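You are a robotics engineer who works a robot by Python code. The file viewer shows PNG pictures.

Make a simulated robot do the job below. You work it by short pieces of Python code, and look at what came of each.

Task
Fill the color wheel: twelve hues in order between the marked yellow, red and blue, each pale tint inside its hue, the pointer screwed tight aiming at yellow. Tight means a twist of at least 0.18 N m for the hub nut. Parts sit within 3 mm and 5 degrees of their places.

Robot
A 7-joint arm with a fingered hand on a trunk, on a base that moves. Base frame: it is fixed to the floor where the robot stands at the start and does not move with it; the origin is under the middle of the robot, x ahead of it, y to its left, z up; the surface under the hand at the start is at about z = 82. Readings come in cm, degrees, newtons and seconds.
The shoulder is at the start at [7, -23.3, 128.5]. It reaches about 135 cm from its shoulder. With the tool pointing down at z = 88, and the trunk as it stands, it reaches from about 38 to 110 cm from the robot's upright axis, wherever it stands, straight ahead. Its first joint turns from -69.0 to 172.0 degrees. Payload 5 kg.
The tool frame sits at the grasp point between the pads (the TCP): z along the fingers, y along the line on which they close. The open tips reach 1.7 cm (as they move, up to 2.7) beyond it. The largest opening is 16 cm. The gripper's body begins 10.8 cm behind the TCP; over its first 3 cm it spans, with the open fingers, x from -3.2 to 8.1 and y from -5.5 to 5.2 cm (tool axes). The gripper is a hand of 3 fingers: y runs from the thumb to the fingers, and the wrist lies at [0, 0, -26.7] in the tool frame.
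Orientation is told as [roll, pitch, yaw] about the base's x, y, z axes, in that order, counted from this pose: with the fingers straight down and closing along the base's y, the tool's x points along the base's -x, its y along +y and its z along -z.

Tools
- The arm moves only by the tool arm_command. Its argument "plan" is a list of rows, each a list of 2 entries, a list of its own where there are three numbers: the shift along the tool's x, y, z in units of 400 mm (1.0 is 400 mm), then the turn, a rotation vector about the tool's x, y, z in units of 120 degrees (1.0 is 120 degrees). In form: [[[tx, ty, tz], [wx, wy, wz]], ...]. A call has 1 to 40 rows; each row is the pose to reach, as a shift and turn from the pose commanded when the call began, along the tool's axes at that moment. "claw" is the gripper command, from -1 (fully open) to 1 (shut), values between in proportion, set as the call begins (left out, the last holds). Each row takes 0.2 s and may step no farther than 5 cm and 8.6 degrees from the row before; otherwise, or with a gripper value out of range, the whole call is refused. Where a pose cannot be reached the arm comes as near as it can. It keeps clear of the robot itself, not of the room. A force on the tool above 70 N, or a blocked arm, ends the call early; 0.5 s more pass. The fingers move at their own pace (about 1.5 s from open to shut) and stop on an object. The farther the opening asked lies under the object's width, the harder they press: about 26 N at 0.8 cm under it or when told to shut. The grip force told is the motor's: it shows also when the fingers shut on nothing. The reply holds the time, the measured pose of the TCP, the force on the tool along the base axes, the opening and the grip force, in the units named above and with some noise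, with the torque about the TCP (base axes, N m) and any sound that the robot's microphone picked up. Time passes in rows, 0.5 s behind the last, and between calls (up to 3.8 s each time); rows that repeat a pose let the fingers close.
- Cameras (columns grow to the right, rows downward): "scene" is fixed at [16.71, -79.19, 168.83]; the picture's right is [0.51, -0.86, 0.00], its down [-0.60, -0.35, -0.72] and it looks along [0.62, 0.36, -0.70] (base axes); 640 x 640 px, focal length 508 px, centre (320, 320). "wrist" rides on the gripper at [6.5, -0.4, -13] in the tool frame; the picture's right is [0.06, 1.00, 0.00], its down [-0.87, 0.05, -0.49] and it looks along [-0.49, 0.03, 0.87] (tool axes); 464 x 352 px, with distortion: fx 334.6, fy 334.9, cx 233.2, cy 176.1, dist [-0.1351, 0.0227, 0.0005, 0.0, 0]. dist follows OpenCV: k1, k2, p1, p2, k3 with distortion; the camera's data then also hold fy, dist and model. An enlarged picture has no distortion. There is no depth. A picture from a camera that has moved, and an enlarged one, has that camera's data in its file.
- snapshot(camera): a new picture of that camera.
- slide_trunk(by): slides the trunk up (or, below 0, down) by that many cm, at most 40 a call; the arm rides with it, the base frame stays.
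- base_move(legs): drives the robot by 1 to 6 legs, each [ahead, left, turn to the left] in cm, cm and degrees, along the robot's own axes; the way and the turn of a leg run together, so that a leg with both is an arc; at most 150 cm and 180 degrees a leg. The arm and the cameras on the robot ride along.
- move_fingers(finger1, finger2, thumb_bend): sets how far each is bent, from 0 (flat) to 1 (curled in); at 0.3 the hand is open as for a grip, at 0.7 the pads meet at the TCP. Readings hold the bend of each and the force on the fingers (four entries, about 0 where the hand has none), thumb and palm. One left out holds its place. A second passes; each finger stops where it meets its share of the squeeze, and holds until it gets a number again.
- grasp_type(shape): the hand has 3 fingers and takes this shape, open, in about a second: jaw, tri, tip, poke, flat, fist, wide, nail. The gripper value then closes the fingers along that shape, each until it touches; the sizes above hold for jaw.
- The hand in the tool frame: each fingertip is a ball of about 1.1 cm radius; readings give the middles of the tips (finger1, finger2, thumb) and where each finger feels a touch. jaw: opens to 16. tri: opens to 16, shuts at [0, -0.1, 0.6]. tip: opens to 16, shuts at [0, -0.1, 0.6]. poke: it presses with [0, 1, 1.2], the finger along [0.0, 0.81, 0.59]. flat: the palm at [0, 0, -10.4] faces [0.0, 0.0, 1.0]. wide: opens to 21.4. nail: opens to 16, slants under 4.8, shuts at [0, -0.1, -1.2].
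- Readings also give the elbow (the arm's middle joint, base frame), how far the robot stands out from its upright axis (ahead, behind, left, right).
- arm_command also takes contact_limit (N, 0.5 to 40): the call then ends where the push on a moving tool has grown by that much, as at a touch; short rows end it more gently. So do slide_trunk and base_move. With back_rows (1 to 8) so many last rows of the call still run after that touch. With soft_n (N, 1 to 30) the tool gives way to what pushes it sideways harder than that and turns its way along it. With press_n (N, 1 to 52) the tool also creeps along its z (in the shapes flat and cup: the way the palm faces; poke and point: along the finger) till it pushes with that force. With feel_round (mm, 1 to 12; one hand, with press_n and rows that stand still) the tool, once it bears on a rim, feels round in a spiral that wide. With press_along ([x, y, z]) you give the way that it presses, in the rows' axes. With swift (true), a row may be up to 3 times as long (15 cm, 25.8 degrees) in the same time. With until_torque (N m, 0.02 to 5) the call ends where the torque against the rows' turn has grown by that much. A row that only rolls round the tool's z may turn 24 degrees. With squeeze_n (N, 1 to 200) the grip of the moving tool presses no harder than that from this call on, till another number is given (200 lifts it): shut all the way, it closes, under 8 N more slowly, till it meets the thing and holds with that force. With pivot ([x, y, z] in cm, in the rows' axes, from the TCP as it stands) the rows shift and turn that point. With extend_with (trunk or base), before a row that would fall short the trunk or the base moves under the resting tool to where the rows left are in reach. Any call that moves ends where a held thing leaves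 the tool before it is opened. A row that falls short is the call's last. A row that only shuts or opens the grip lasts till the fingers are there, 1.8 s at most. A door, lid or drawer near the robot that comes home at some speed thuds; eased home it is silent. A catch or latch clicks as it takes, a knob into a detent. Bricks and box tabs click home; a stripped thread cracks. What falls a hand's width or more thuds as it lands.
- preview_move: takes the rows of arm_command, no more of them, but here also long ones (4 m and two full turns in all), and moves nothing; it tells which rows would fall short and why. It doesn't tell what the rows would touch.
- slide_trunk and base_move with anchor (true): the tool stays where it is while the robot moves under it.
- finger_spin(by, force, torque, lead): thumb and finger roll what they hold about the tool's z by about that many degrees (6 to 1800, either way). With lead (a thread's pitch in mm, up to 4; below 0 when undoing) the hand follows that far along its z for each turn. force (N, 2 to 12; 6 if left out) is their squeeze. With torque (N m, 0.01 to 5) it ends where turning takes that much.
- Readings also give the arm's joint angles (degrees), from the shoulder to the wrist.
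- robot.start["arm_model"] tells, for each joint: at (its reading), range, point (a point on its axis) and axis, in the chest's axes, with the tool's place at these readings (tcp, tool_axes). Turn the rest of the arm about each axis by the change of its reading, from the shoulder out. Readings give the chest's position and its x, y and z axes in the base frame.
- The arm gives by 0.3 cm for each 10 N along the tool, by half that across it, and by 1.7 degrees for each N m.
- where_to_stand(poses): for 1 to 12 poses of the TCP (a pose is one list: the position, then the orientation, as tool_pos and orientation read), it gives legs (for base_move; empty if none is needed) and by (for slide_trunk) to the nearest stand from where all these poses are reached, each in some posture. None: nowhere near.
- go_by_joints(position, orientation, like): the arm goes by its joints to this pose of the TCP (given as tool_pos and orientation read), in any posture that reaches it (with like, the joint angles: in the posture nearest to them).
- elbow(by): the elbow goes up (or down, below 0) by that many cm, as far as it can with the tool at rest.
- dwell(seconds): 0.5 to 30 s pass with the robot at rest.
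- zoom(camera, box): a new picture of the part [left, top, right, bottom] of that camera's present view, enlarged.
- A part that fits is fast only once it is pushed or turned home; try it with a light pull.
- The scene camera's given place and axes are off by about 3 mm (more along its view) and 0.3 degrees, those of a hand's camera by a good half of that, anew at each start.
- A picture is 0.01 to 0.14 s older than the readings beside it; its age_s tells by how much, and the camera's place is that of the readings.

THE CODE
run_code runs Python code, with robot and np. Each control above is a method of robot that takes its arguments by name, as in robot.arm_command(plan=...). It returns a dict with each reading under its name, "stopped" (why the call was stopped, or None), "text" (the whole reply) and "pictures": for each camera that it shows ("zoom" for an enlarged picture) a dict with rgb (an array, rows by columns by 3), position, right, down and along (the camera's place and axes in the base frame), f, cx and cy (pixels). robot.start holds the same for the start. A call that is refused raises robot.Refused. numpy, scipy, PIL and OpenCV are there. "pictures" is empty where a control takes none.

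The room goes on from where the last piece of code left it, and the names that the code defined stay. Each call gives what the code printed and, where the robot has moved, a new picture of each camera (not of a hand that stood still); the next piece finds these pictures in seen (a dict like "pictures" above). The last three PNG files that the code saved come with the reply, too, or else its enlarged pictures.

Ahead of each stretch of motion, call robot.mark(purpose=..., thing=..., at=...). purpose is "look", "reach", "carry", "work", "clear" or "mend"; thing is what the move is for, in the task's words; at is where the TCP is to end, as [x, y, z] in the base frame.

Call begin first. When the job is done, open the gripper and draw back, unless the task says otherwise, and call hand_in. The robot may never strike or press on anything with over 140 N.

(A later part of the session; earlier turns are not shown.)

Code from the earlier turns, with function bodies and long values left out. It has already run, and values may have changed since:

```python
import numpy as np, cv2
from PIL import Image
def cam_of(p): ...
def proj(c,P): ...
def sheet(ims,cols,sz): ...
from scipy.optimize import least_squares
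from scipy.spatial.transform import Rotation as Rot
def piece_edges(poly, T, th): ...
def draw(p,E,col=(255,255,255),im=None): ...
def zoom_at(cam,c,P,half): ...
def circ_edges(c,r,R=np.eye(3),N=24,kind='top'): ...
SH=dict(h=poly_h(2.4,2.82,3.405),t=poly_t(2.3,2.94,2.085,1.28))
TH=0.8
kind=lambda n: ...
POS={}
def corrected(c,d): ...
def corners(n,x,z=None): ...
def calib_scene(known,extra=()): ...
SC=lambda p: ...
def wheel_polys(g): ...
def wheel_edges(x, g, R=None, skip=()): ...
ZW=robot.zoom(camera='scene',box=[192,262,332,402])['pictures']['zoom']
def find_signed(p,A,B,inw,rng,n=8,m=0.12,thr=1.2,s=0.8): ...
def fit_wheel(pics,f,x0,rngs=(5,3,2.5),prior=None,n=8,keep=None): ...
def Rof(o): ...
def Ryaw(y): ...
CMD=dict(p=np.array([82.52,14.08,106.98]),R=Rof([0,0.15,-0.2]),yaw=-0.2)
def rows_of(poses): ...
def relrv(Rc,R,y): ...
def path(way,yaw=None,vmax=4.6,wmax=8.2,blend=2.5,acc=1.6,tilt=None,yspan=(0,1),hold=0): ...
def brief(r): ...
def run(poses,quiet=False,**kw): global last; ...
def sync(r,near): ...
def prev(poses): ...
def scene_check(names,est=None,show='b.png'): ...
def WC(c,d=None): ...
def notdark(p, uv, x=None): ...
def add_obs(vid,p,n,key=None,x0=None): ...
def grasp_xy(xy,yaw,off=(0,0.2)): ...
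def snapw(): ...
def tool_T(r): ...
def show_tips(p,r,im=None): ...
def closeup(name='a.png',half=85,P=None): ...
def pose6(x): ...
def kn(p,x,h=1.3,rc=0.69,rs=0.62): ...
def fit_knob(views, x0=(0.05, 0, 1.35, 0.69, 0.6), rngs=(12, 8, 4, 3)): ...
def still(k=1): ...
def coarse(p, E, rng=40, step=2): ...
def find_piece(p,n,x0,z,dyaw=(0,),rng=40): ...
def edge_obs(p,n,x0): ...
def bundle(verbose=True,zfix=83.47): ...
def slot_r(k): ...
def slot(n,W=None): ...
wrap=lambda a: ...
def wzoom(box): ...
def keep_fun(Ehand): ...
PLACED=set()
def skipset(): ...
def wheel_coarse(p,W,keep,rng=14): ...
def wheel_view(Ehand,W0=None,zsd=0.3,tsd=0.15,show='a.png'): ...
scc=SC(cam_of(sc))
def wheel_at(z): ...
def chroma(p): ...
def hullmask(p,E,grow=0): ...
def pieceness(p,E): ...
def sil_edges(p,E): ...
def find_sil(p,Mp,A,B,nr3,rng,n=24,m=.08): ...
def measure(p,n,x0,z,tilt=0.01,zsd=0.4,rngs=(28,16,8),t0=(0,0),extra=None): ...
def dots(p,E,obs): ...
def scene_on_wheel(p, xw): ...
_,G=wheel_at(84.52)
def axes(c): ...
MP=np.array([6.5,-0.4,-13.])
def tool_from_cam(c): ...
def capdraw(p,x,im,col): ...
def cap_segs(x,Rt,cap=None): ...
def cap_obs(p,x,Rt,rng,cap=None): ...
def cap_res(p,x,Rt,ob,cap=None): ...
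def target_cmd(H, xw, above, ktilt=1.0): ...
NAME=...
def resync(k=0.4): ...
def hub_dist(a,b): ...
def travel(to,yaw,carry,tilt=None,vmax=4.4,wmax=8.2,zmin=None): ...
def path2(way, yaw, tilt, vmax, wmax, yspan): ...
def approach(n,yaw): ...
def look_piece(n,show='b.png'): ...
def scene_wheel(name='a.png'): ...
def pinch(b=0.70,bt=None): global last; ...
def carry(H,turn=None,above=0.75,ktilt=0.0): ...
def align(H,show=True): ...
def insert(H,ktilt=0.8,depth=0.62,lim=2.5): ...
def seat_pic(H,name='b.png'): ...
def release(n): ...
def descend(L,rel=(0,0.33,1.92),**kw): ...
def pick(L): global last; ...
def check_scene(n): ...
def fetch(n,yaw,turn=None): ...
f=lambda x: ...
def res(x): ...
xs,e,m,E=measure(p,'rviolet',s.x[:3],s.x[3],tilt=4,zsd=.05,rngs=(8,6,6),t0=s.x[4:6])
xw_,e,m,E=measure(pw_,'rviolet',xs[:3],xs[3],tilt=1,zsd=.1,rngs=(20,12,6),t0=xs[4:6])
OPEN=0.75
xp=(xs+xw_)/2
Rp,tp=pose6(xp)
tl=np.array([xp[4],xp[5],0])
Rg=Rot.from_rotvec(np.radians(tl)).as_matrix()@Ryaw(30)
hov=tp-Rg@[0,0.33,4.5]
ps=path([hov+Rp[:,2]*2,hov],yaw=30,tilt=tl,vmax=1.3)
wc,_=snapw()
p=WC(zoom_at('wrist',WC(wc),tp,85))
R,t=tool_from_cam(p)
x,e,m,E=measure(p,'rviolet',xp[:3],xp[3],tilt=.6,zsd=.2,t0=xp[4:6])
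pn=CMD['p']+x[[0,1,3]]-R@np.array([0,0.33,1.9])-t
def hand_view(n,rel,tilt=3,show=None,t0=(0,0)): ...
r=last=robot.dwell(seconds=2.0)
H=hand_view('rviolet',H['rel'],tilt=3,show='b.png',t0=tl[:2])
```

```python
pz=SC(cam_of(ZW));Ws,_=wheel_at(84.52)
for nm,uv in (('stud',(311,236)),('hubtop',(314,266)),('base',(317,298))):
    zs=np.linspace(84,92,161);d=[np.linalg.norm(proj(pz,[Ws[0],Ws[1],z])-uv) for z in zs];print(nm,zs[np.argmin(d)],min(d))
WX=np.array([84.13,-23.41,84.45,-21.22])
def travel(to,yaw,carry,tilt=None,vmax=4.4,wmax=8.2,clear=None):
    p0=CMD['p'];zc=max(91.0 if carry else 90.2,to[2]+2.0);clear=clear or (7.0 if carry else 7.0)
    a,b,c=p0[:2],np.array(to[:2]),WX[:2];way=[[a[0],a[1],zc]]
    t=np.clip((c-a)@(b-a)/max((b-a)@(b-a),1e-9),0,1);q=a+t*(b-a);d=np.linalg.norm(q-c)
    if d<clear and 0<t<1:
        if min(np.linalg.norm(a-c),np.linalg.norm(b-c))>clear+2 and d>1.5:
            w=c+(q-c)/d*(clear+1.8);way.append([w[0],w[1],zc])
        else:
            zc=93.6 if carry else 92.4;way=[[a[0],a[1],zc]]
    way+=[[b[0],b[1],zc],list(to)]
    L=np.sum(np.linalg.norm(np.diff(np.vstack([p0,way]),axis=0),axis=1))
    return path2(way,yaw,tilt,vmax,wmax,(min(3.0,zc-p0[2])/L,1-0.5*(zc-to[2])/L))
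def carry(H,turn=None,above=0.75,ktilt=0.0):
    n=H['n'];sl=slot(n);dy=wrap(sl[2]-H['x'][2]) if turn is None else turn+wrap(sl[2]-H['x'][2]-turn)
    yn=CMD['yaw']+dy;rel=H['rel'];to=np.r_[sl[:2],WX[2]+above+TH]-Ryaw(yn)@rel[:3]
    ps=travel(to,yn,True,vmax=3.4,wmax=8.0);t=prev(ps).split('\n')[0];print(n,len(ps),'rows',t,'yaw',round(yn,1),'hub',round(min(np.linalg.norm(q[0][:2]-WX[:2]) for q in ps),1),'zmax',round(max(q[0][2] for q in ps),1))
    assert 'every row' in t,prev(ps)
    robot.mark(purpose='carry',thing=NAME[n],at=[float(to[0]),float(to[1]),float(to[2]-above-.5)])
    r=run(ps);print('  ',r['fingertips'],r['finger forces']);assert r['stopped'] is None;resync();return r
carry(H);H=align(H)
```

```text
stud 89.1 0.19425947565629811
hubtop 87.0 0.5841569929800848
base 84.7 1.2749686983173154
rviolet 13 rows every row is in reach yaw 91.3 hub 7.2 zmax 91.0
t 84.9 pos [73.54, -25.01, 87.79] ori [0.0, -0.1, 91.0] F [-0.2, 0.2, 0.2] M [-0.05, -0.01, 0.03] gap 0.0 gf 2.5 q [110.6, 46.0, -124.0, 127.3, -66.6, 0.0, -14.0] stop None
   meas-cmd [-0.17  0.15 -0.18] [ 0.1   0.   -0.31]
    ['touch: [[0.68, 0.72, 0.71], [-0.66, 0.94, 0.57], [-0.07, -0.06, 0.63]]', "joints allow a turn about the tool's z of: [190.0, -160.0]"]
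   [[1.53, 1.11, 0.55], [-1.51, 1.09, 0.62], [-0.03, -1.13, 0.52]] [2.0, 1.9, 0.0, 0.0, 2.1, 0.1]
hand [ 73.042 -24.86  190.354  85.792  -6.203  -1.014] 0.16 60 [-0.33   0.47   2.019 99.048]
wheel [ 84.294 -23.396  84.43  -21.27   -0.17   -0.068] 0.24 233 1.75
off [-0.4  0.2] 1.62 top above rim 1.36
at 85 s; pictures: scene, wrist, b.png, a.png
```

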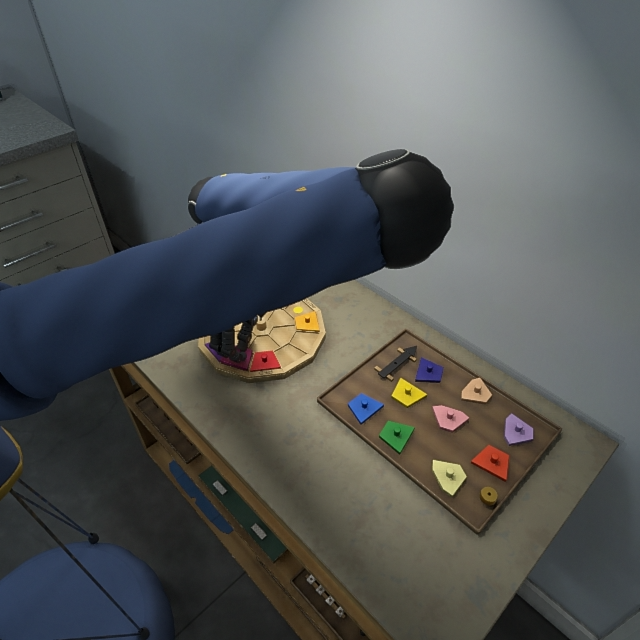

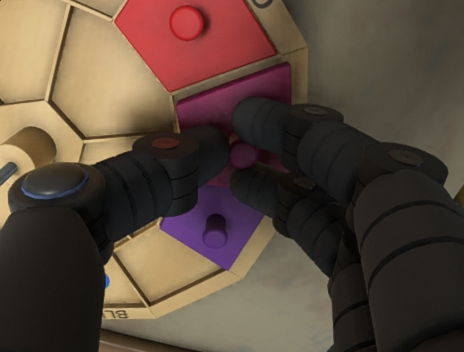

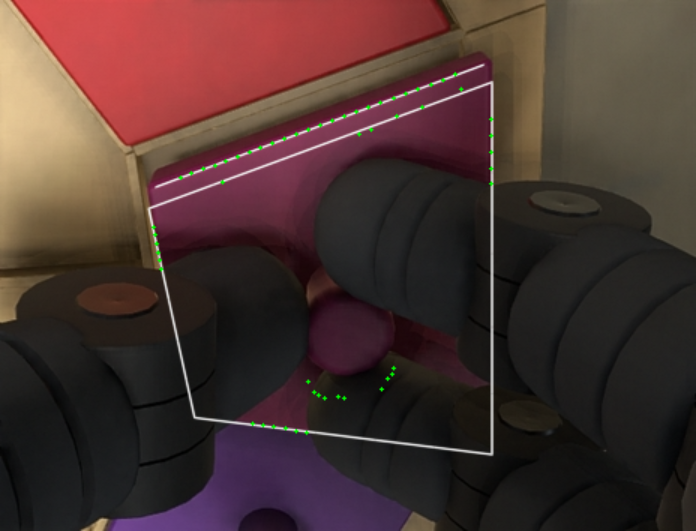

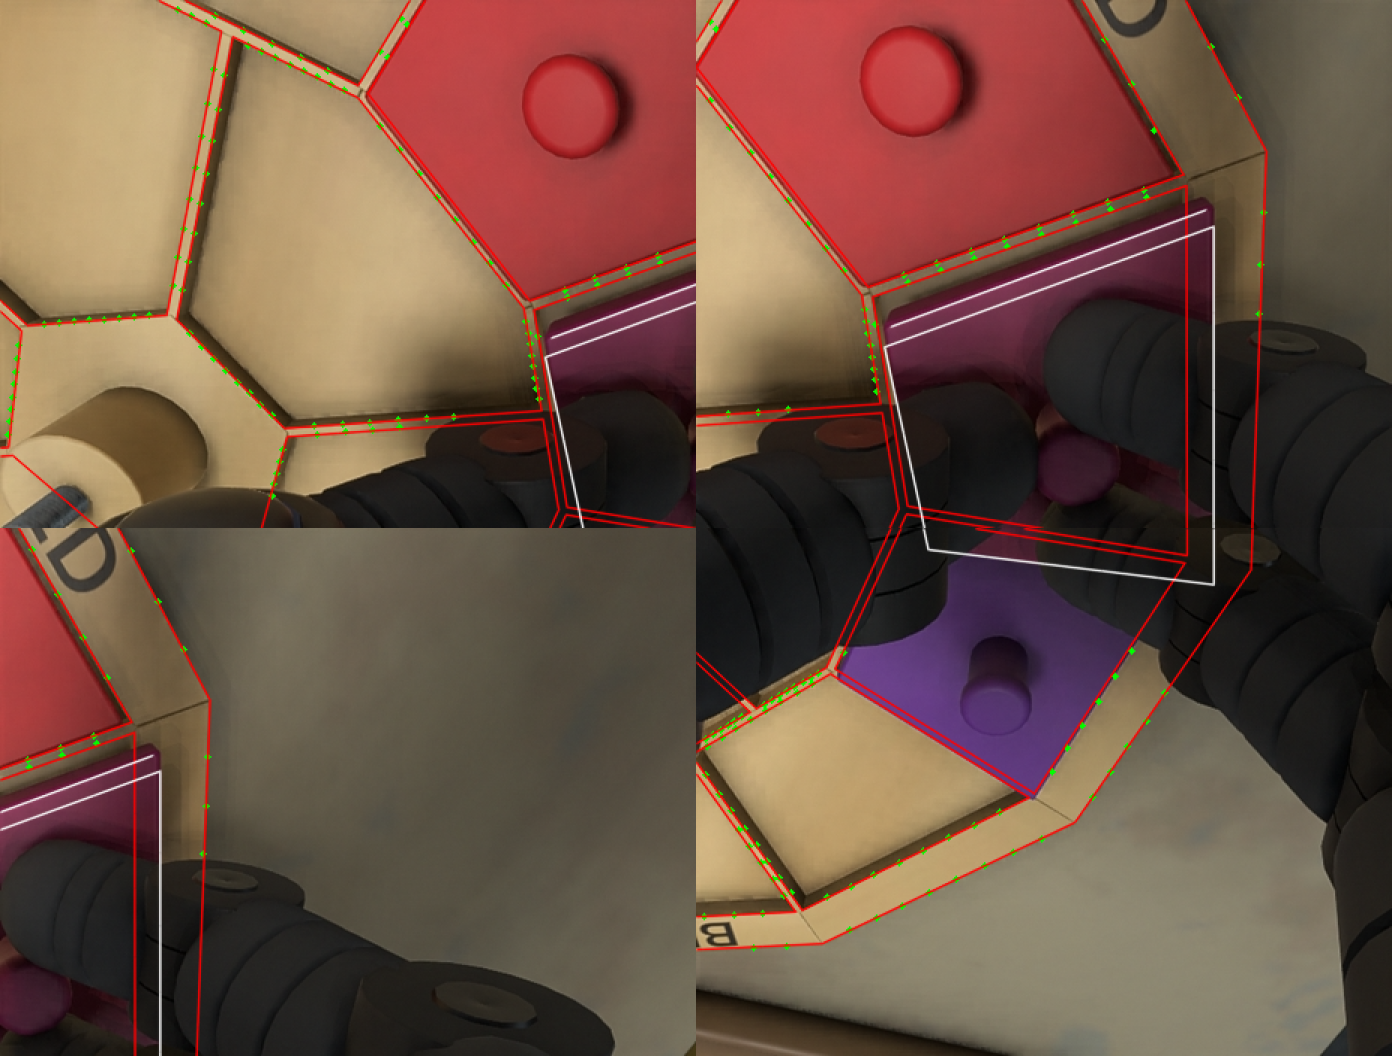

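```python
def hand_fit(ph,n,R,x,z,t0,tilt,rngs):
    x,e,m,E=measure(ph,n,x[:3],z,tilt=tilt,zsd=0.15,t0=t0,rngs=rngs);o1=measure.obs
    f=lambda x:piece_edges(SH[kind(n)],pose6(x),TH)
    for rng in (5,2.5):
        ob=cap_obs(ph,x,R,rng)
        def raw(x):
            E=f(x);return np.concatenate([w*((proj(ph,E[ei][0]+(E[ei][1]-E[ei][0])*M[:,:1])-M[:,1:3])*M[:,3:5]).sum(1) for ei,M,w in o1]+[0.8*cap_res(ph,x,R,ob)])
        def res(x):
            r=raw(x);r=np.sign(r)*.7*np.sqrt(np.log1p((r/.7)**2));return np.r_[r,np.array([(x[3]-z)/.15,(x[4]-t0[0])/tilt,(x[5]-t0[1])/tilt])*1.0]
        s=least_squares(res,x);x=s.x
    r=raw(x);return x,r,o1+[(0,M,1) for i,M in ob],f(x),(abs(r)<.6).sum()
def hand_view(n,rel,tilt=3,show=None,t0=None):
    wc,_=snapw();R,tt=tool_from_cam(WC(wc));t=tt+R@np.array(rel[:3])
    ph=WC(zoom_at('wrist',wc,t+R@[0.5,0,0],86));out=[]
    if t0 is None: t0=np.degrees(Rot.from_matrix(CMD['R']@Ryaw(CMD['yaw']).T).as_rotvec())[:2]
    for rngs,d in (((28,16,8),(0,0,0)),((10,6),(0,0,0)),((5,),(0,0,0)),((10,6),(0,.12,2)),((10,6),(0,-.12,-2))):
        q=t+R@[d[0],d[1],0]
        try: o=hand_fit(ph,n,R,[q[0],q[1],CMD['yaw']+rel[3]+d[2]],t[2],t0,tilt,rngs)
        except Exception as ex: continue
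        rp=R.T@(o[0][[0,1,3]]-tt);out.append((o[4]-40*max(0,abs(rp[0])-.15)-40*max(0,abs(rp[1]-.38)-.2),o))
    out.sort(key=lambda a:-a[0]);x,r,obs,E,k=out[0][1]
    relp=np.r_[R.T@(x[[0,1,3]]-tt),wrap(x[2]-CMD['yaw'])]
    if show: Image.fromarray(cv2.resize(dots(ph,E,obs),None,fx=1.5,fy=1.5)).save(show)
    return dict(x=x,e=np.median(abs(r)),m=k,E=E,p=ph,rel=relp,R=R,t=tt,n=n,alt=[(round(a[0]),a[1][0].round(2)) for a in out])
def keep_fun(Ehand,W=None):
    W=WX if W is None else W;solids=[]
    if Ehand is not None: solids.append(np.array([e[0] for e in Ehand]))
    for n in PLACED:
        s=slot(n,W);C=corners(n,s,W[2]+.32);solids.append(np.vstack([C,C-[0,0,.32]]))
        a=np.linspace(0,2*np.pi,8);k=np.c_[s[0]+.75*np.cos(a),s[1]+.75*np.sin(a),0*a+W[2]+.3];solids.append(np.vstack([k,k+[0,0,1.7]]))
    a=np.linspace(0,2*np.pi,12)
    for rr,h in((1.45,2.6),(.4,4.7)):
        k=np.c_[W[0]+rr*np.cos(a),W[1]+rr*np.sin(a),0*a+W[2]];solids.append(np.vstack([k,k+[0,0,h]]))
    cache={}
    def keep(p,uv):
        if id(p) not in cache:
            m=np.zeros(p['rgb'].shape[:2],np.uint8)
            for S in solids:
                if ((S-p['position'])@p['along']).min()<3: continue
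                cv2.fillConvexPoly(m,cv2.convexHull(np.clip(np.round(proj(p,S)-.5),-5000,5000).astype(np.int32)),1)
            cache[id(p)]=cv2.dilate(m,np.ones((7,7),np.uint8))
        m=cache[id(p)];H_,W_=m.shape
        return notdark(p,uv)&(m[np.clip(uv[:,1].astype(int),0,H_-1),np.clip(uv[:,0].astype(int),0,W_-1)]==0)
    return keep
def wheel_view(Ehand,W0=None,zsd=0.2,tsd=0.15,show='a.png'):
    W0=np.array(WX if W0 is None else W0,float)
    full=wzoom([20,0,444,322])
    d,s=wheel_coarse(full,W0,keep_fun(Ehand,W0),rng=8);W1=W0+[d[0],d[1],0,0]
    pics=[wzoom(b) for b in ([0,0,232,176],[116,0,348,176],[232,0,464,176],[116,176,348,352])]
    c0=CMD['p'].copy();c0[2]=W0[2]
    def f(x):
        R=Rot.from_rotvec(np.radians([x[4],x[5],0])).as_matrix()
        c=c0+[0,0,x[2]-W0[2]];return wheel_edges([*(c+R@(np.array(x[:3])-c)),x[3]],G,R)
    pr=lambda x:np.array([(x[2]-W0[2])/zsd,x[4]/tsd,x[5]/tsd,(x[3]-W0[3])/.3])
    x,e,m=fit_wheel([full],f,[*W1,0,0],rngs=(3,2),prior=pr,keep=keep_fun(Ehand,W1),n=6)
    x,e,m=fit_wheel(pics,f,x,rngs=(3,2.5),prior=pr,keep=keep_fun(Ehand,x),n=10)
    if show:
        ims=[]
        for p in pics:
            im=p['rgb'].copy()
            draw(p,[e_ for e_ in f(x) if min((e_[0]-p['position'])@p['along'],(e_[1]-p['position'])@p['along'])>5],(255,0,0),im)
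            for q,ei,M,w in fit_wheel.obs:
                if q is p:
                    for a in M: cv2.circle(im,(int(a[1]),int(a[2])),1,(0,255,0),-1)
            if Ehand is not None: draw(p,Ehand,im=im)
            ims.append(im)
        Image.fromarray(sheet(ims,2,(464,352))).save(show)
    return x,e,m,s
H['rel']=np.array([-0.079,0.427,1.967,97.47]);H=align(H);print(H['alt'])
```

```text
hand [ 73.114 -25.119 188.468  85.844   1.371  -2.51 ] 0.36 52 [-0.07   0.403  1.966 97.162]
wheel [ 84.296 -23.394  84.407 -21.176  -0.069  -0.179] 0.18 254 1.48
off [-0.33 -0.04] -0.36 top above rim 1.44
[(52, array([ 73.11, -25.12, 188.47,  85.84,   1.37,  -2.51])), (52, array([ 73.11, -25.12, 188.47,  85.84,   1.37,  -2.51])), (52, array([ 73.11, -25.12, 188.46,  85.84,   1.36,  -2.53])), (38, array([ 73.05, -24.85, 189.88,  85.74,  -5.89,  -2.6 ])), (23, array([ 72.97, -25.02, 193.22,  85.87,  -3.02,  -1.94]))]
at 85 s; pictures: b.png, a.png
```

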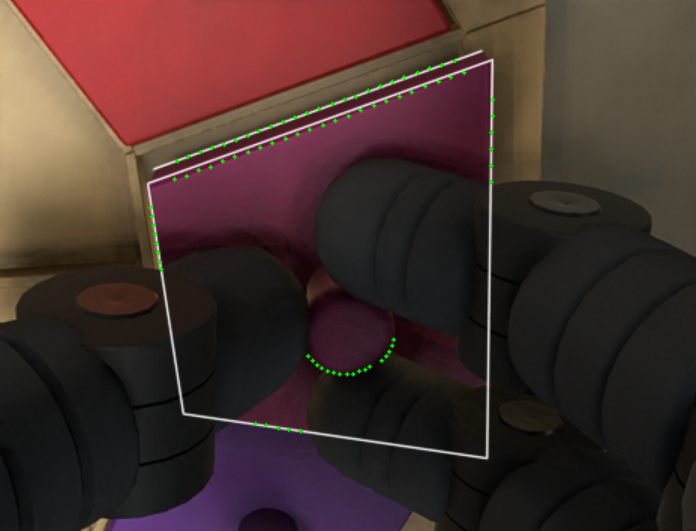

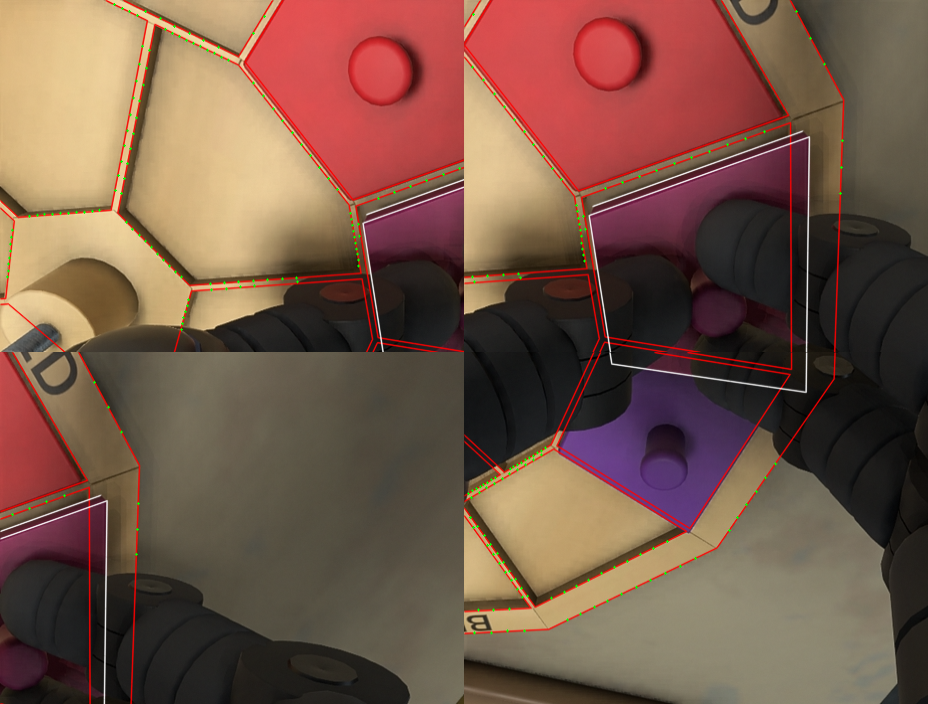

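```python
r=insert(H)
H=align(H,show=False);seat_pic(H)
Image.fromarray(zoom_at('scene',scc,H['x'][[0,1,3]],30)['rgb']).save('a.png')
```

```text
insert: shift [ 0.39  0.08 -0.35] yaw 0.36 tilt [-1.1  2.   0. ] end z 86.63
t 86.9 pos [73.97, -24.85, 86.58] ori [2.0, 0.7, 91.5] F [-1.7, 0.3, 1.4] M [0.02, -0.03, -0.02] gap 0.0 gf 2.1 q [109.4, 44.5, -124.2, 125.1, -67.0, 1.4, -15.1] stop stopped in row 6: the force on the tool changed by as much as was asked; the commanded pose now lies on the row's line, as far along as the tool got
   meas-cmd [0. 0. 0.] [0. 0. 0.]
    ['touch: [[0.7, 0.79, 0.52], [-0.72, 0.93, 0.59], [-0.3, -0.61, 1.26]]', "joints allow a turn about the tool's z of: [190.0, -160.0]", "stopped in row 6: the force on the tool changed by as much as was asked; the commanded pose now lies on the row's line, as far along as the tool got"]
   [2.3, 2.7, 0.1, 0.1, 3.1, 0.1]
hand [ 73.442 -24.962 189.527  84.853  -1.242   1.473] 0.16 67 [-0.105  0.465  1.892 97.865]
wheel [ 84.261 -23.332  84.479 -21.154  -0.088  -0.016] 0.17 204 1.55
off [0.03 0.06] 0.68 top above rim 0.37
at 87 s; pictures: scene, wrist, b.png, a.png
```

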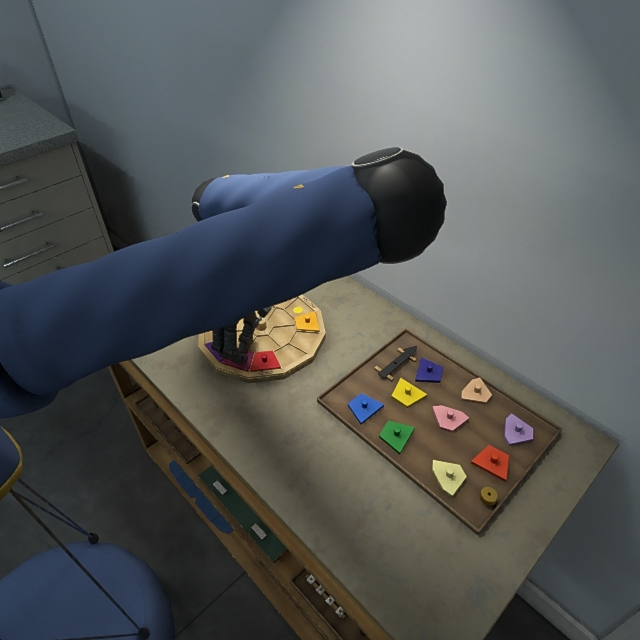

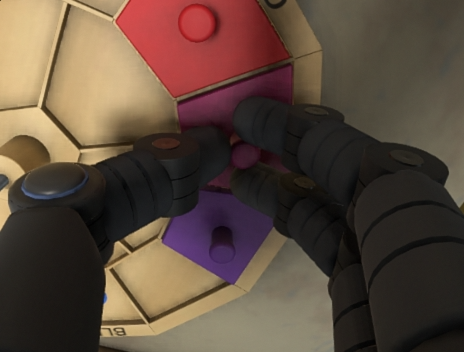

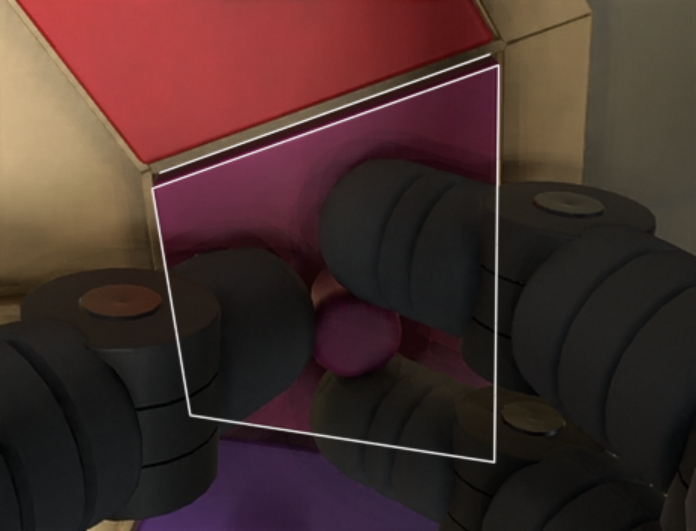

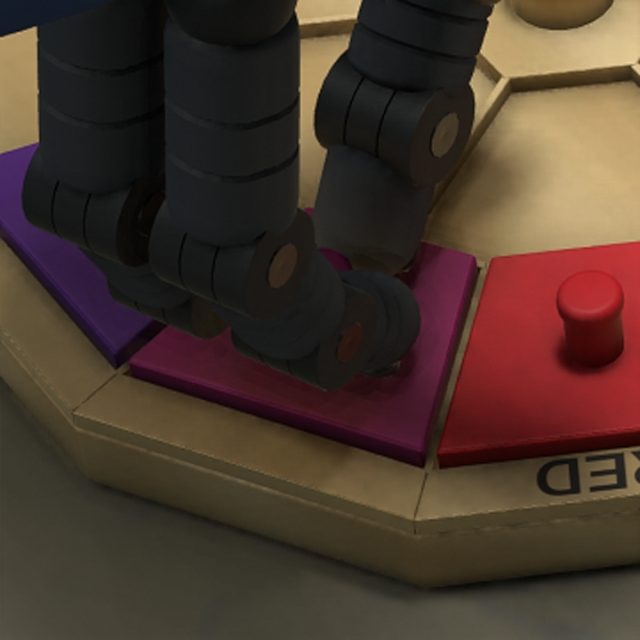

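```python
ZG=85.41
def pick(L):
    global last
    n=L['n'];assert L['m']>30 and L['e']<.5 and np.linalg.norm(L['x'][:2]-POS[n][:2])<.8
    descend(L,rel=(0,0.35,1.9));r=run(still(1),claw=1,squeeze_n=2.0,quiet=True);ff=np.array(r['finger forces'])[[0,1,4]]
    print('pinch',r['fingertips'],ff,r.get('touch'),'gf',r['grasp_force'],r.get('mean force'),r['stopped'])
    H=hand_view(n,[0,0.39,1.97,wrap(L['x'][2]-CMD['yaw'])],tilt=.5,show='c.png');print('held',H['x'],round(H['e'],2),H['m'],H['rel'])
    ft=np.array(r['fingertips'])
    H['ok']=ff.min()>=1.0 and ff.max()<2.7 and H['m']>25 and abs(H['rel'][0])<.2 and abs(H['rel'][1]-.38)<.25 and abs(ft[0,1]-ft[1,1])<.25 and ft[:2,1].mean()-ft[2,1]>2.05 and H['rel'][2]<2.1
    if not H['ok']: print('GRIP NOT OK')
    return H
release('rviolet')
H=fetch('teal',90)
```

```text
released rviolet [[1.55, 2.14, 0.55], [-1.53, 1.93, 0.76], [0.03, -2.23, 0.58]] [0.0, 0.1, 0.0, 0.1, 0.0, 0.1] [0.4, -0.1, -0.3] None
teal 17 rows every row is in reach
t 92.1 pos [98.77, 16.95, 88.32] ori [-0.1, -0.2, 89.9] F [0.6, 0.0, 0.8] M [0.03, 0.01, -0.01] gap 1.99 gf 0.1 q [101.6, -2.1, -116.0, 71.8, -67.9, 18.7, -14.9] stop None
   meas-cmd [0.09 0.04 0.32] [ 0.2 -0.1 -0.1]
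    ["joints allow a turn about the tool's z of: [190.0, -180.0]"]
see teal [  98.593   17.152 -137.77    83.577   -0.005    0.005] e 0.08 m 62 vs [0.21 0.24 0.05] t-cmd [0.16 0.04 0.34]
descend by [ 0.05  0.11 -2.84] to [98.79 17.04 85.32] zv 85.14
pinch [[1.45, 1.1, 0.61], [-1.52, 0.88, 0.64], [-0.03, -1.2, 0.46]] [1.3 1.5 1.2] [[0.71, 0.81, 0.76], [-0.61, 0.67, 0.79], [-0.01, -0.17, 0.69]] gf 2.0 [-0.24, 0.1, 0.04] None
held [ 98.603  16.933 221.232  83.543   0.712  -0.381] 0.11 47 [  0.016   0.333   2.159 131.232]
GRIP NOT OK
at 95 s; pictures: scene, wrist, b.png, w.png, c.png
```

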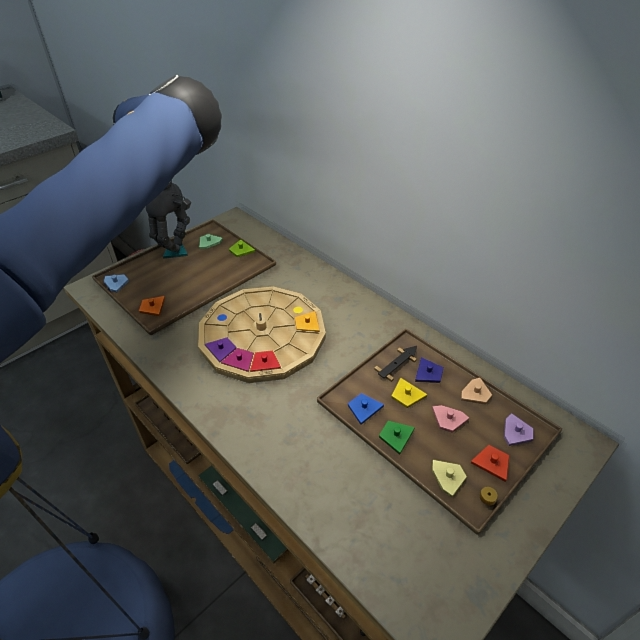

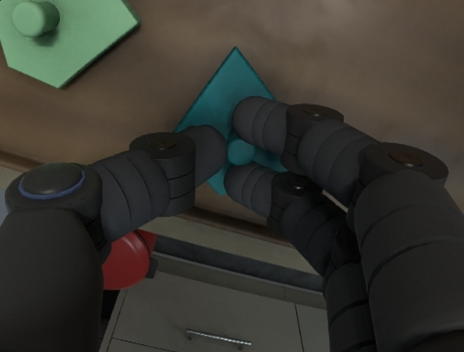

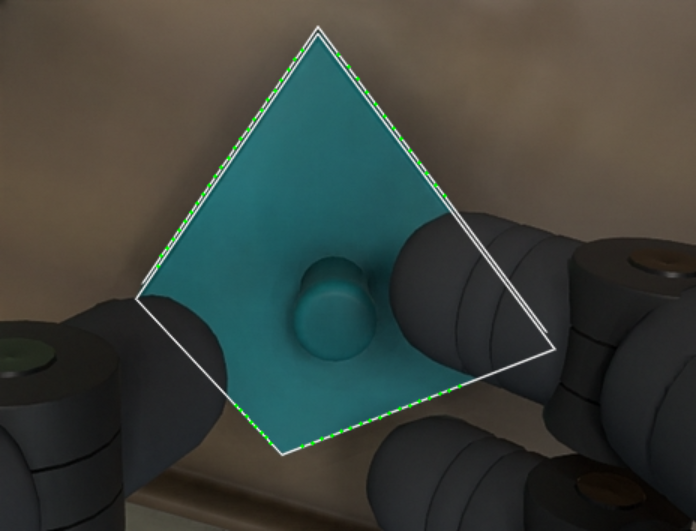

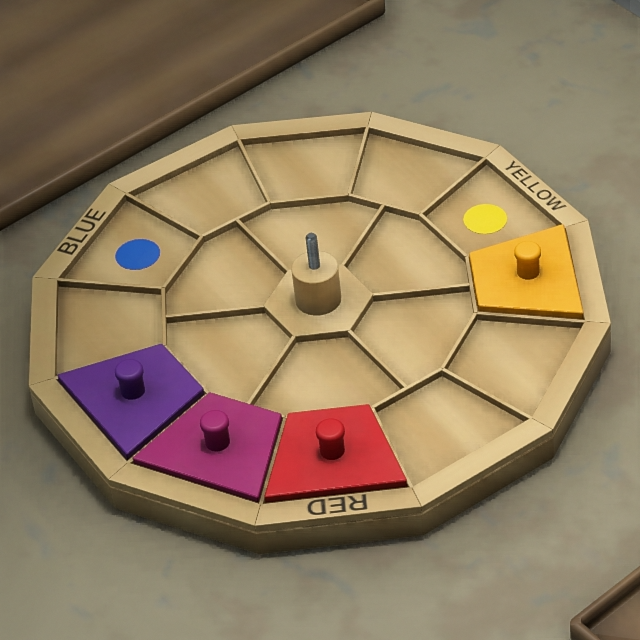

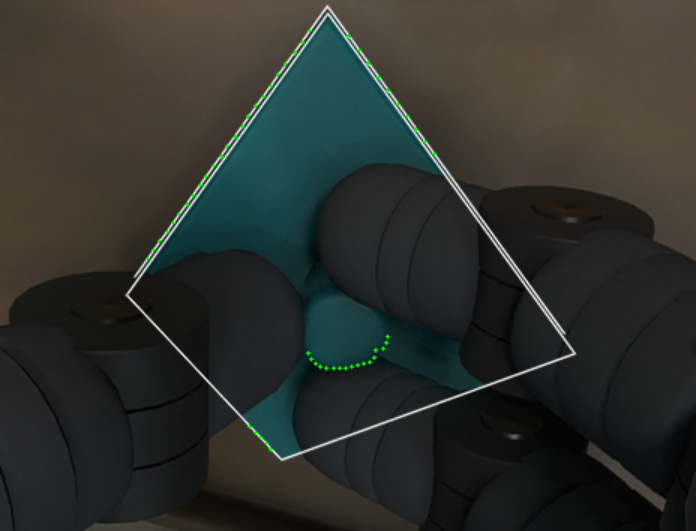

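```python
resync(.8)
r=run([(CMD['p']+[0,0,-dz],CMD['R'],CMD['yaw']) for dz in (.12,.24)]);print(r['fingertips'],r['finger forces'])
H=hand_view('teal',[0,0.36,1.95,H['rel'][3]],tilt=.5,show='c.png');print('held',H['x'],round(H['e'],2),H['m'],H['rel'])
```

```text
t 95.2 pos [98.85, 17.07, 85.37] ori [-0.2, -0.3, 89.9] F [0.5, -1.3, 3.3] M [-0.03, -0.02, 0.02] gap 0.0 gf 1.9 q [100.0, -2.7, -117.6, 71.0, -66.0, 17.9, -14.8] stop None
   meas-cmd [-0.04  0.11  0.06] [ 0.3 -0.2 -0.1]
    ['touch: [[0.71, 0.73, 0.66], [-0.69, 0.62, 0.69], [0.03, -0.17, 0.75]]', "joints allow a turn about the tool's z of: [190.0, -180.0]"]
[[1.56, 1.05, 0.57], [-1.46, 0.74, 0.62], [-0.03, -1.2, 0.46]] [2.7, 2.2, 0.0, 0.1, 3.3, 0.0]
held [ 98.618  17.021 221.599  83.437   0.667  -0.342] 0.1 48 [  0.016   0.357   2.055 131.599]
at 95 s; pictures: scene, wrist, c.png
```

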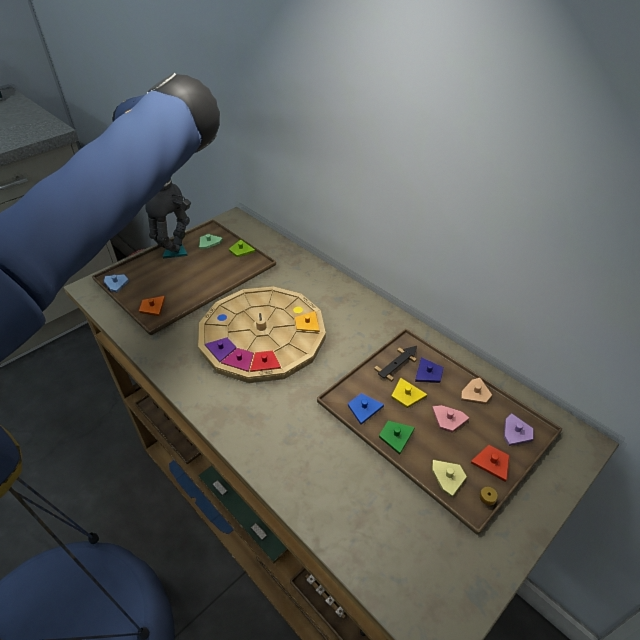

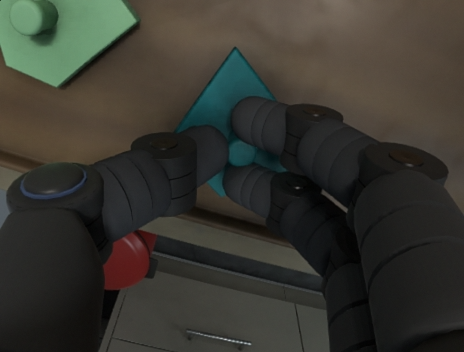

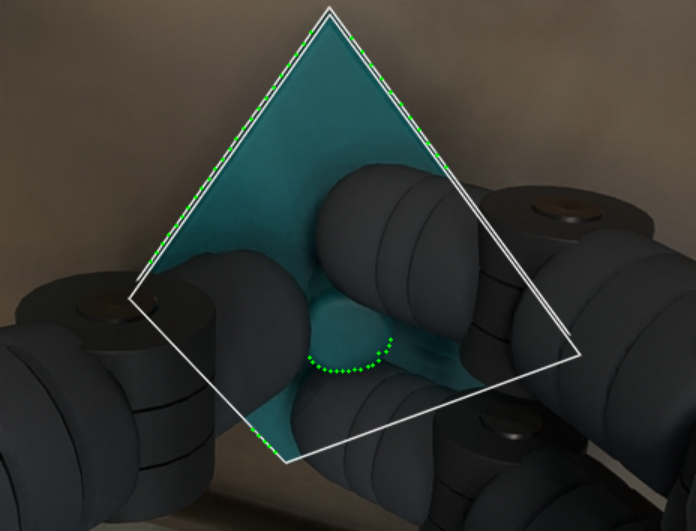

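```python
robot.mark(purpose='mend',thing=NAME['teal'],at=[float(a) for a in CMD['p']])
r=run([(CMD['p']+[0,0,-.02],CMD['R'],CMD['yaw'])]*2,claw=0.82,squeeze_n=10);print(r['fingertips'],r['finger forces'])
r=run(still(1),claw=1,squeeze_n=2.0);print(r['fingertips'],r['finger forces'])
H=hand_view('teal',[0,0.38,1.95,H['rel'][3]],tilt=.5,show='c.png');print('held',H['x'],round(H['e'],2),H['m'],H['rel'])
```

```text
t 96.5 pos [98.69, 16.98, 85.25] ori [-0.2, -0.2, 89.9] F [-0.2, 0.1, -0.1] M [0.0, 0.02, -0.02] gap 1.63 gf 0.0 q [99.9, -2.7, -117.6, 71.0, -65.9, 17.9, -14.7] stop None
   meas-cmd [-0.2   0.02 -0.04] [ 0.2 -0.2 -0.1]
    ["joints allow a turn about the tool's z of: [190.0, -180.0]"]
[[1.46, 1.84, 0.6], [-1.45, 1.8, 0.58], [-0.03, -1.92, 0.55]] [0.1, 0.0, 0.0, 0.0, 0.0, 0.0]
t 97.8 pos [98.71, 16.97, 85.27] ori [-0.2, -0.2, 89.9] F [1.3, -0.8, 1.2] M [-0.01, -0.01, -0.02] gap 0.08 gf 1.8 q [99.9, -2.7, -117.6, 71.0, -65.9, 17.8, -14.7] stop None
   meas-cmd [-0.18  0.01 -0.02] [ 0.2 -0.2 -0.1]
    ['mean force: [0.11, -0.12, 0.56]', 'touch: [[0.78, 0.72, 0.64], [-0.56, 0.79, 0.64], [0.12, -0.64, 1.14]]', "joints allow a turn about the tool's z of: [190.0, -180.0]"]
[[1.48, 1.12, 0.6], [-1.4, 1.03, 0.64], [0.05, -1.2, 0.56]] [1.5, 1.4, 0.1, 0.0, 2.6, 0.0]
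held [ 98.522  17.187 221.939  83.453   0.632  -0.284] 0.08 54 [ -0.022   0.333   1.922 131.939]
at 98 s; pictures: scene, wrist, c.png
```

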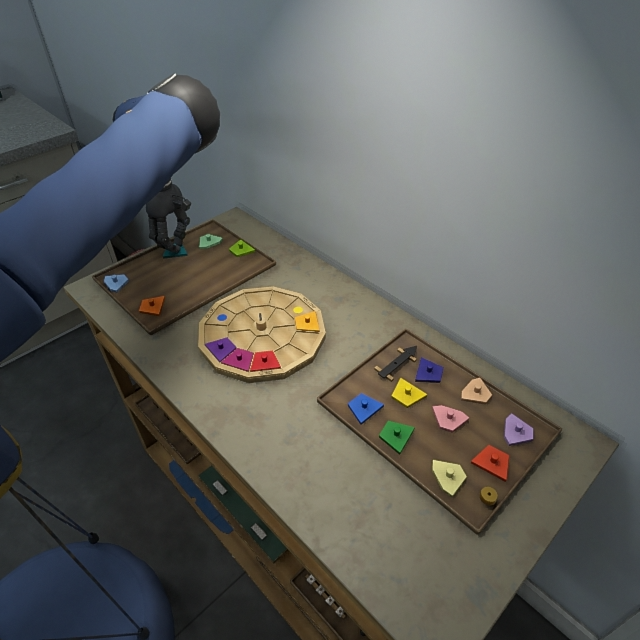

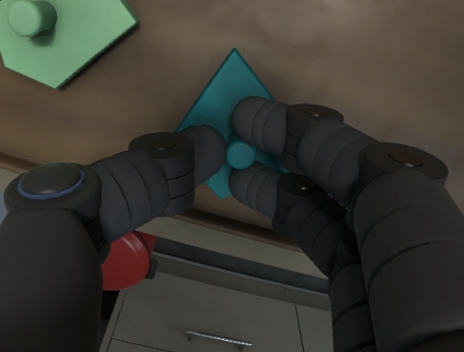

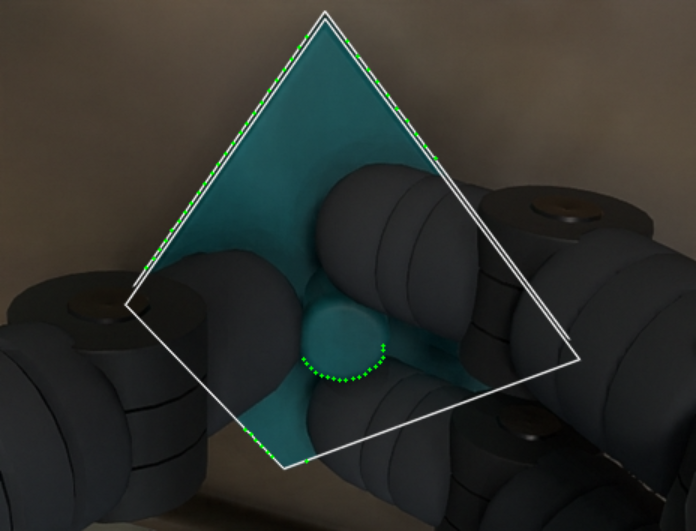

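```python
def descend(L,rel=(0,0.35,1.9),**kw):
    x=L['x'][[0,1,3]].copy();zv=x[2]+rel[2]+CMD['p'][2]-L['t'][2]
    zm=85.39+CMD['p'][2]-(L['t'][2]+last['tool_pos'][2])/2;zt=.7*zv+.3*zm
    cam=L['t']+L['R']@MP;x=cam+(x-cam)*((x[2]+zt-zv)-cam[2])/(x[2]-cam[2])
    pn=CMD['p']+x-L['R']@np.array(rel)-L['t'];print('descend by',(pn-CMD['p']).round(2),'to',pn.round(2),'zv',round(zv,2),'zm',round(zm,2))
    assert abs(zv-zm)<.35
    far=np.linalg.norm(pn[:2]-CMD['p'][:2])>.5
    return run(path([[pn[0],pn[1],CMD['p'][2]-(0.2 if far else 1.0)],pn],vmax=1.0,blend=.3,acc=1.2),quiet=True,**kw)
def resync(k=0.7):
    wc,_=snapw();R,t=tool_from_cam(WC(wc));m=(t+np.array(last['tool_pos']))/2
    CMD['p']=CMD['p']+k*(m-CMD['p'])
carry(H);H=align(H)
```

```text
teal 23 rows every row is in reach yaw -63.2 hub 10.8 zmax 91.0
t 102.8 pos [87.67, -13.3, 87.6] ori [0.2, 0.0, -63.6] F [0.7, -0.6, -0.1] M [-0.04, -0.01, 0.01] gap 0.01 gf 2.2 q [102.2, 31.4, -113.5, 106.5, -70.7, 4.7, 137.4] stop None
   meas-cmd [-0.13  0.   -0.32] [ 0.09 -0.18 -0.44]
    ['touch: [[0.64, 0.71, 0.6], [-0.75, 0.81, 0.58], [0.02, -0.04, 0.59]]', "joints allow a turn about the tool's z of: [30.0, -320.0]"]
   [[1.46, 0.98, 0.63], [-1.4, 1.03, 0.64], [0.05, -1.2, 0.56]] [2.1, 1.9, 0.1, 0.0, 2.3, 0.0]
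hand [ 88.14  -13.081  70.088  85.661   0.299  -1.177] 0.06 59 [  0.006   0.444   1.912 133.246]
wheel [ 84.15  -23.368  84.327 -21.18    0.015   0.014] 0.14 387 2.51
off [0.02 0.05] 1.27 top above rim 1.33
at 103 s; pictures: scene, wrist, b.png, a.png
```

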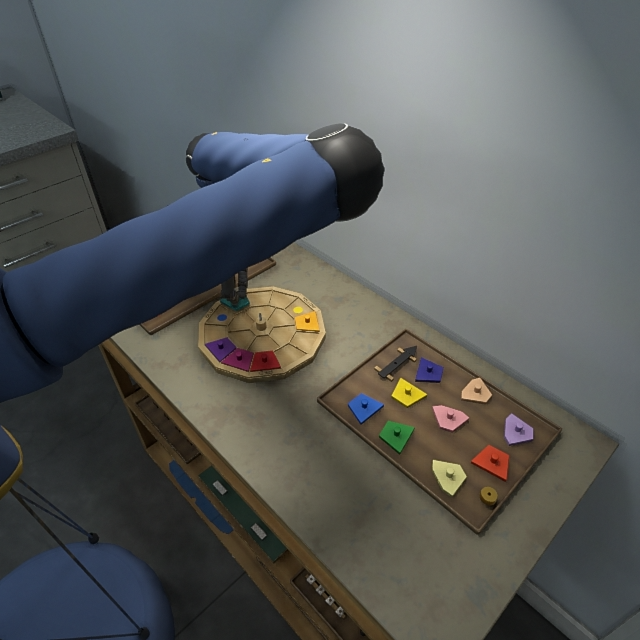

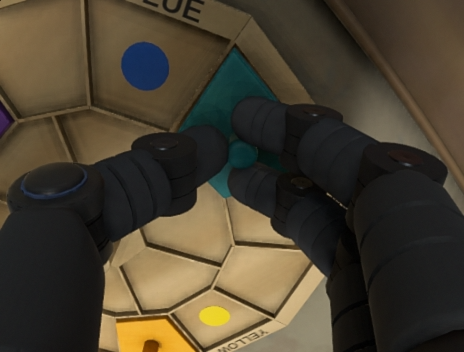

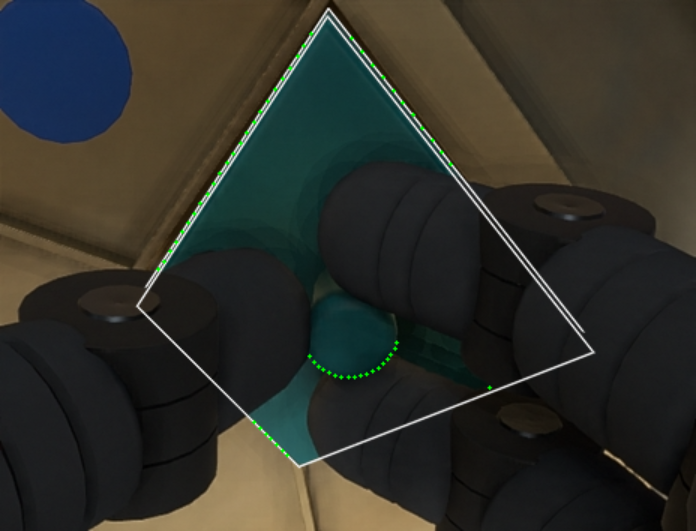

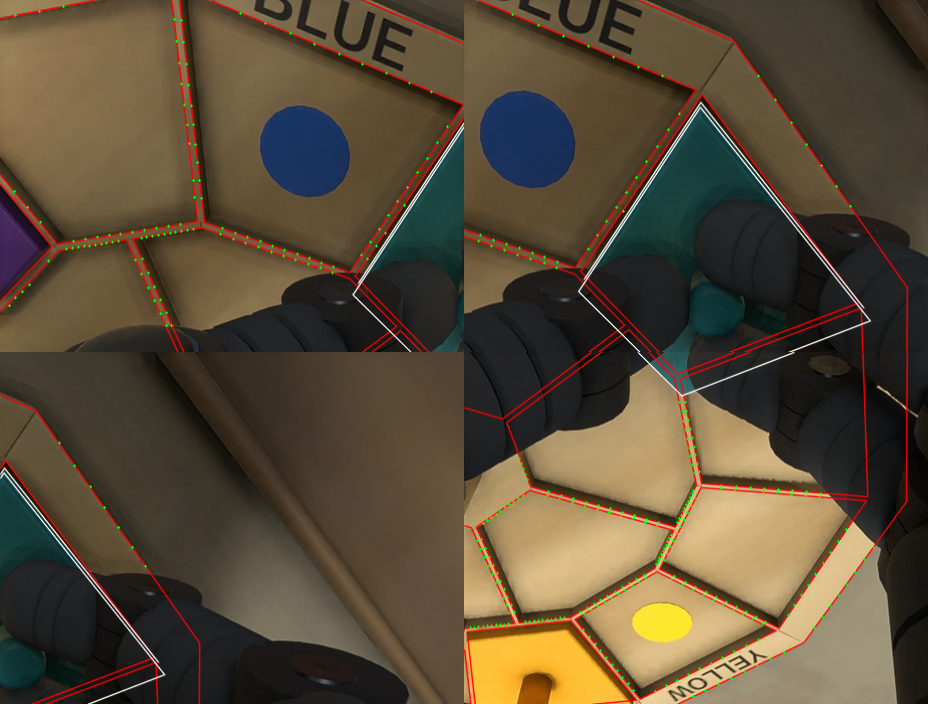

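```python
def resync(k=0.7,kr=0.5):
    wc,_=snapw();R,t=tool_from_cam(WC(wc));m=(t+np.array(last['tool_pos']))/2
    CMD['p']=CMD['p']+k*(m-CMD['p'])
    d=(Rot.from_matrix(R@CMD['R'].T).as_rotvec()+Rot.from_matrix(Rof(last['orientation'])@CMD['R'].T).as_rotvec())/2*kr
    CMD['R']=Rot.from_rotvec(d).as_matrix()@CMD['R'];CMD['yaw']+=np.degrees(d[2])
def seated(H):
    sl=slot(H['n'],H['xw']);return np.linalg.norm(H['x'][:2]-sl[:2])<.2 and abs(wrap(H['x'][2]-sl[2]))<2 and H['x'][3]-H['xw'][2]<.48 and np.hypot(*H['x'][4:6])<3
def put(H):
    insert(H);H=align(H,show=False);seat_pic(H);print('seated?',seated(H));return H
H=put(H)
```

```text
insert: shift [ 0.   -0.03 -0.23] yaw -1.27 tilt [-0.2  0.9 -0. ] end z 86.54
t 104.9 pos [87.66, -13.15, 86.61] ori [-0.6, 0.3, -64.6] F [-0.1, 0.3, 0.5] M [0.0, -0.03, -0.03] gap 0.01 gf 2.1 q [101.3, 31.1, -113.5, 105.5, -70.8, 5.1, 137.7] stop stopped in row 6: the force on the tool changed by as much as was asked; the commanded pose now lies on the row's line, as far along as the tool got
   meas-cmd [0. 0. 0.] [0. 0. 0.]
    ['touch: [[0.6, 0.81, 0.61], [-0.77, 0.82, 0.62], [-0.24, -0.52, 0.98]]', "joints allow a turn about the tool's z of: [30.0, -320.0]", "stopped in row 6: the force on the tool changed by as much as was asked; the commanded pose now lies on the row's line, as far along as the tool got"]
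   [2.3, 2.2, 0.1, 0.0, 3.5, 0.0]
hand [ 88.02  -13.154  69.151  84.66   -1.57    0.769] 0.12 59 [ -0.111   0.421   2.048 133.577]
wheel [ 84.009 -23.315  84.487 -21.188   0.127   0.084] 0.13 362 2.53
off [ 0.04 -0.08] 0.34 top above rim 0.17
seated? True
at 105 s; pictures: scene, wrist, b.png
```

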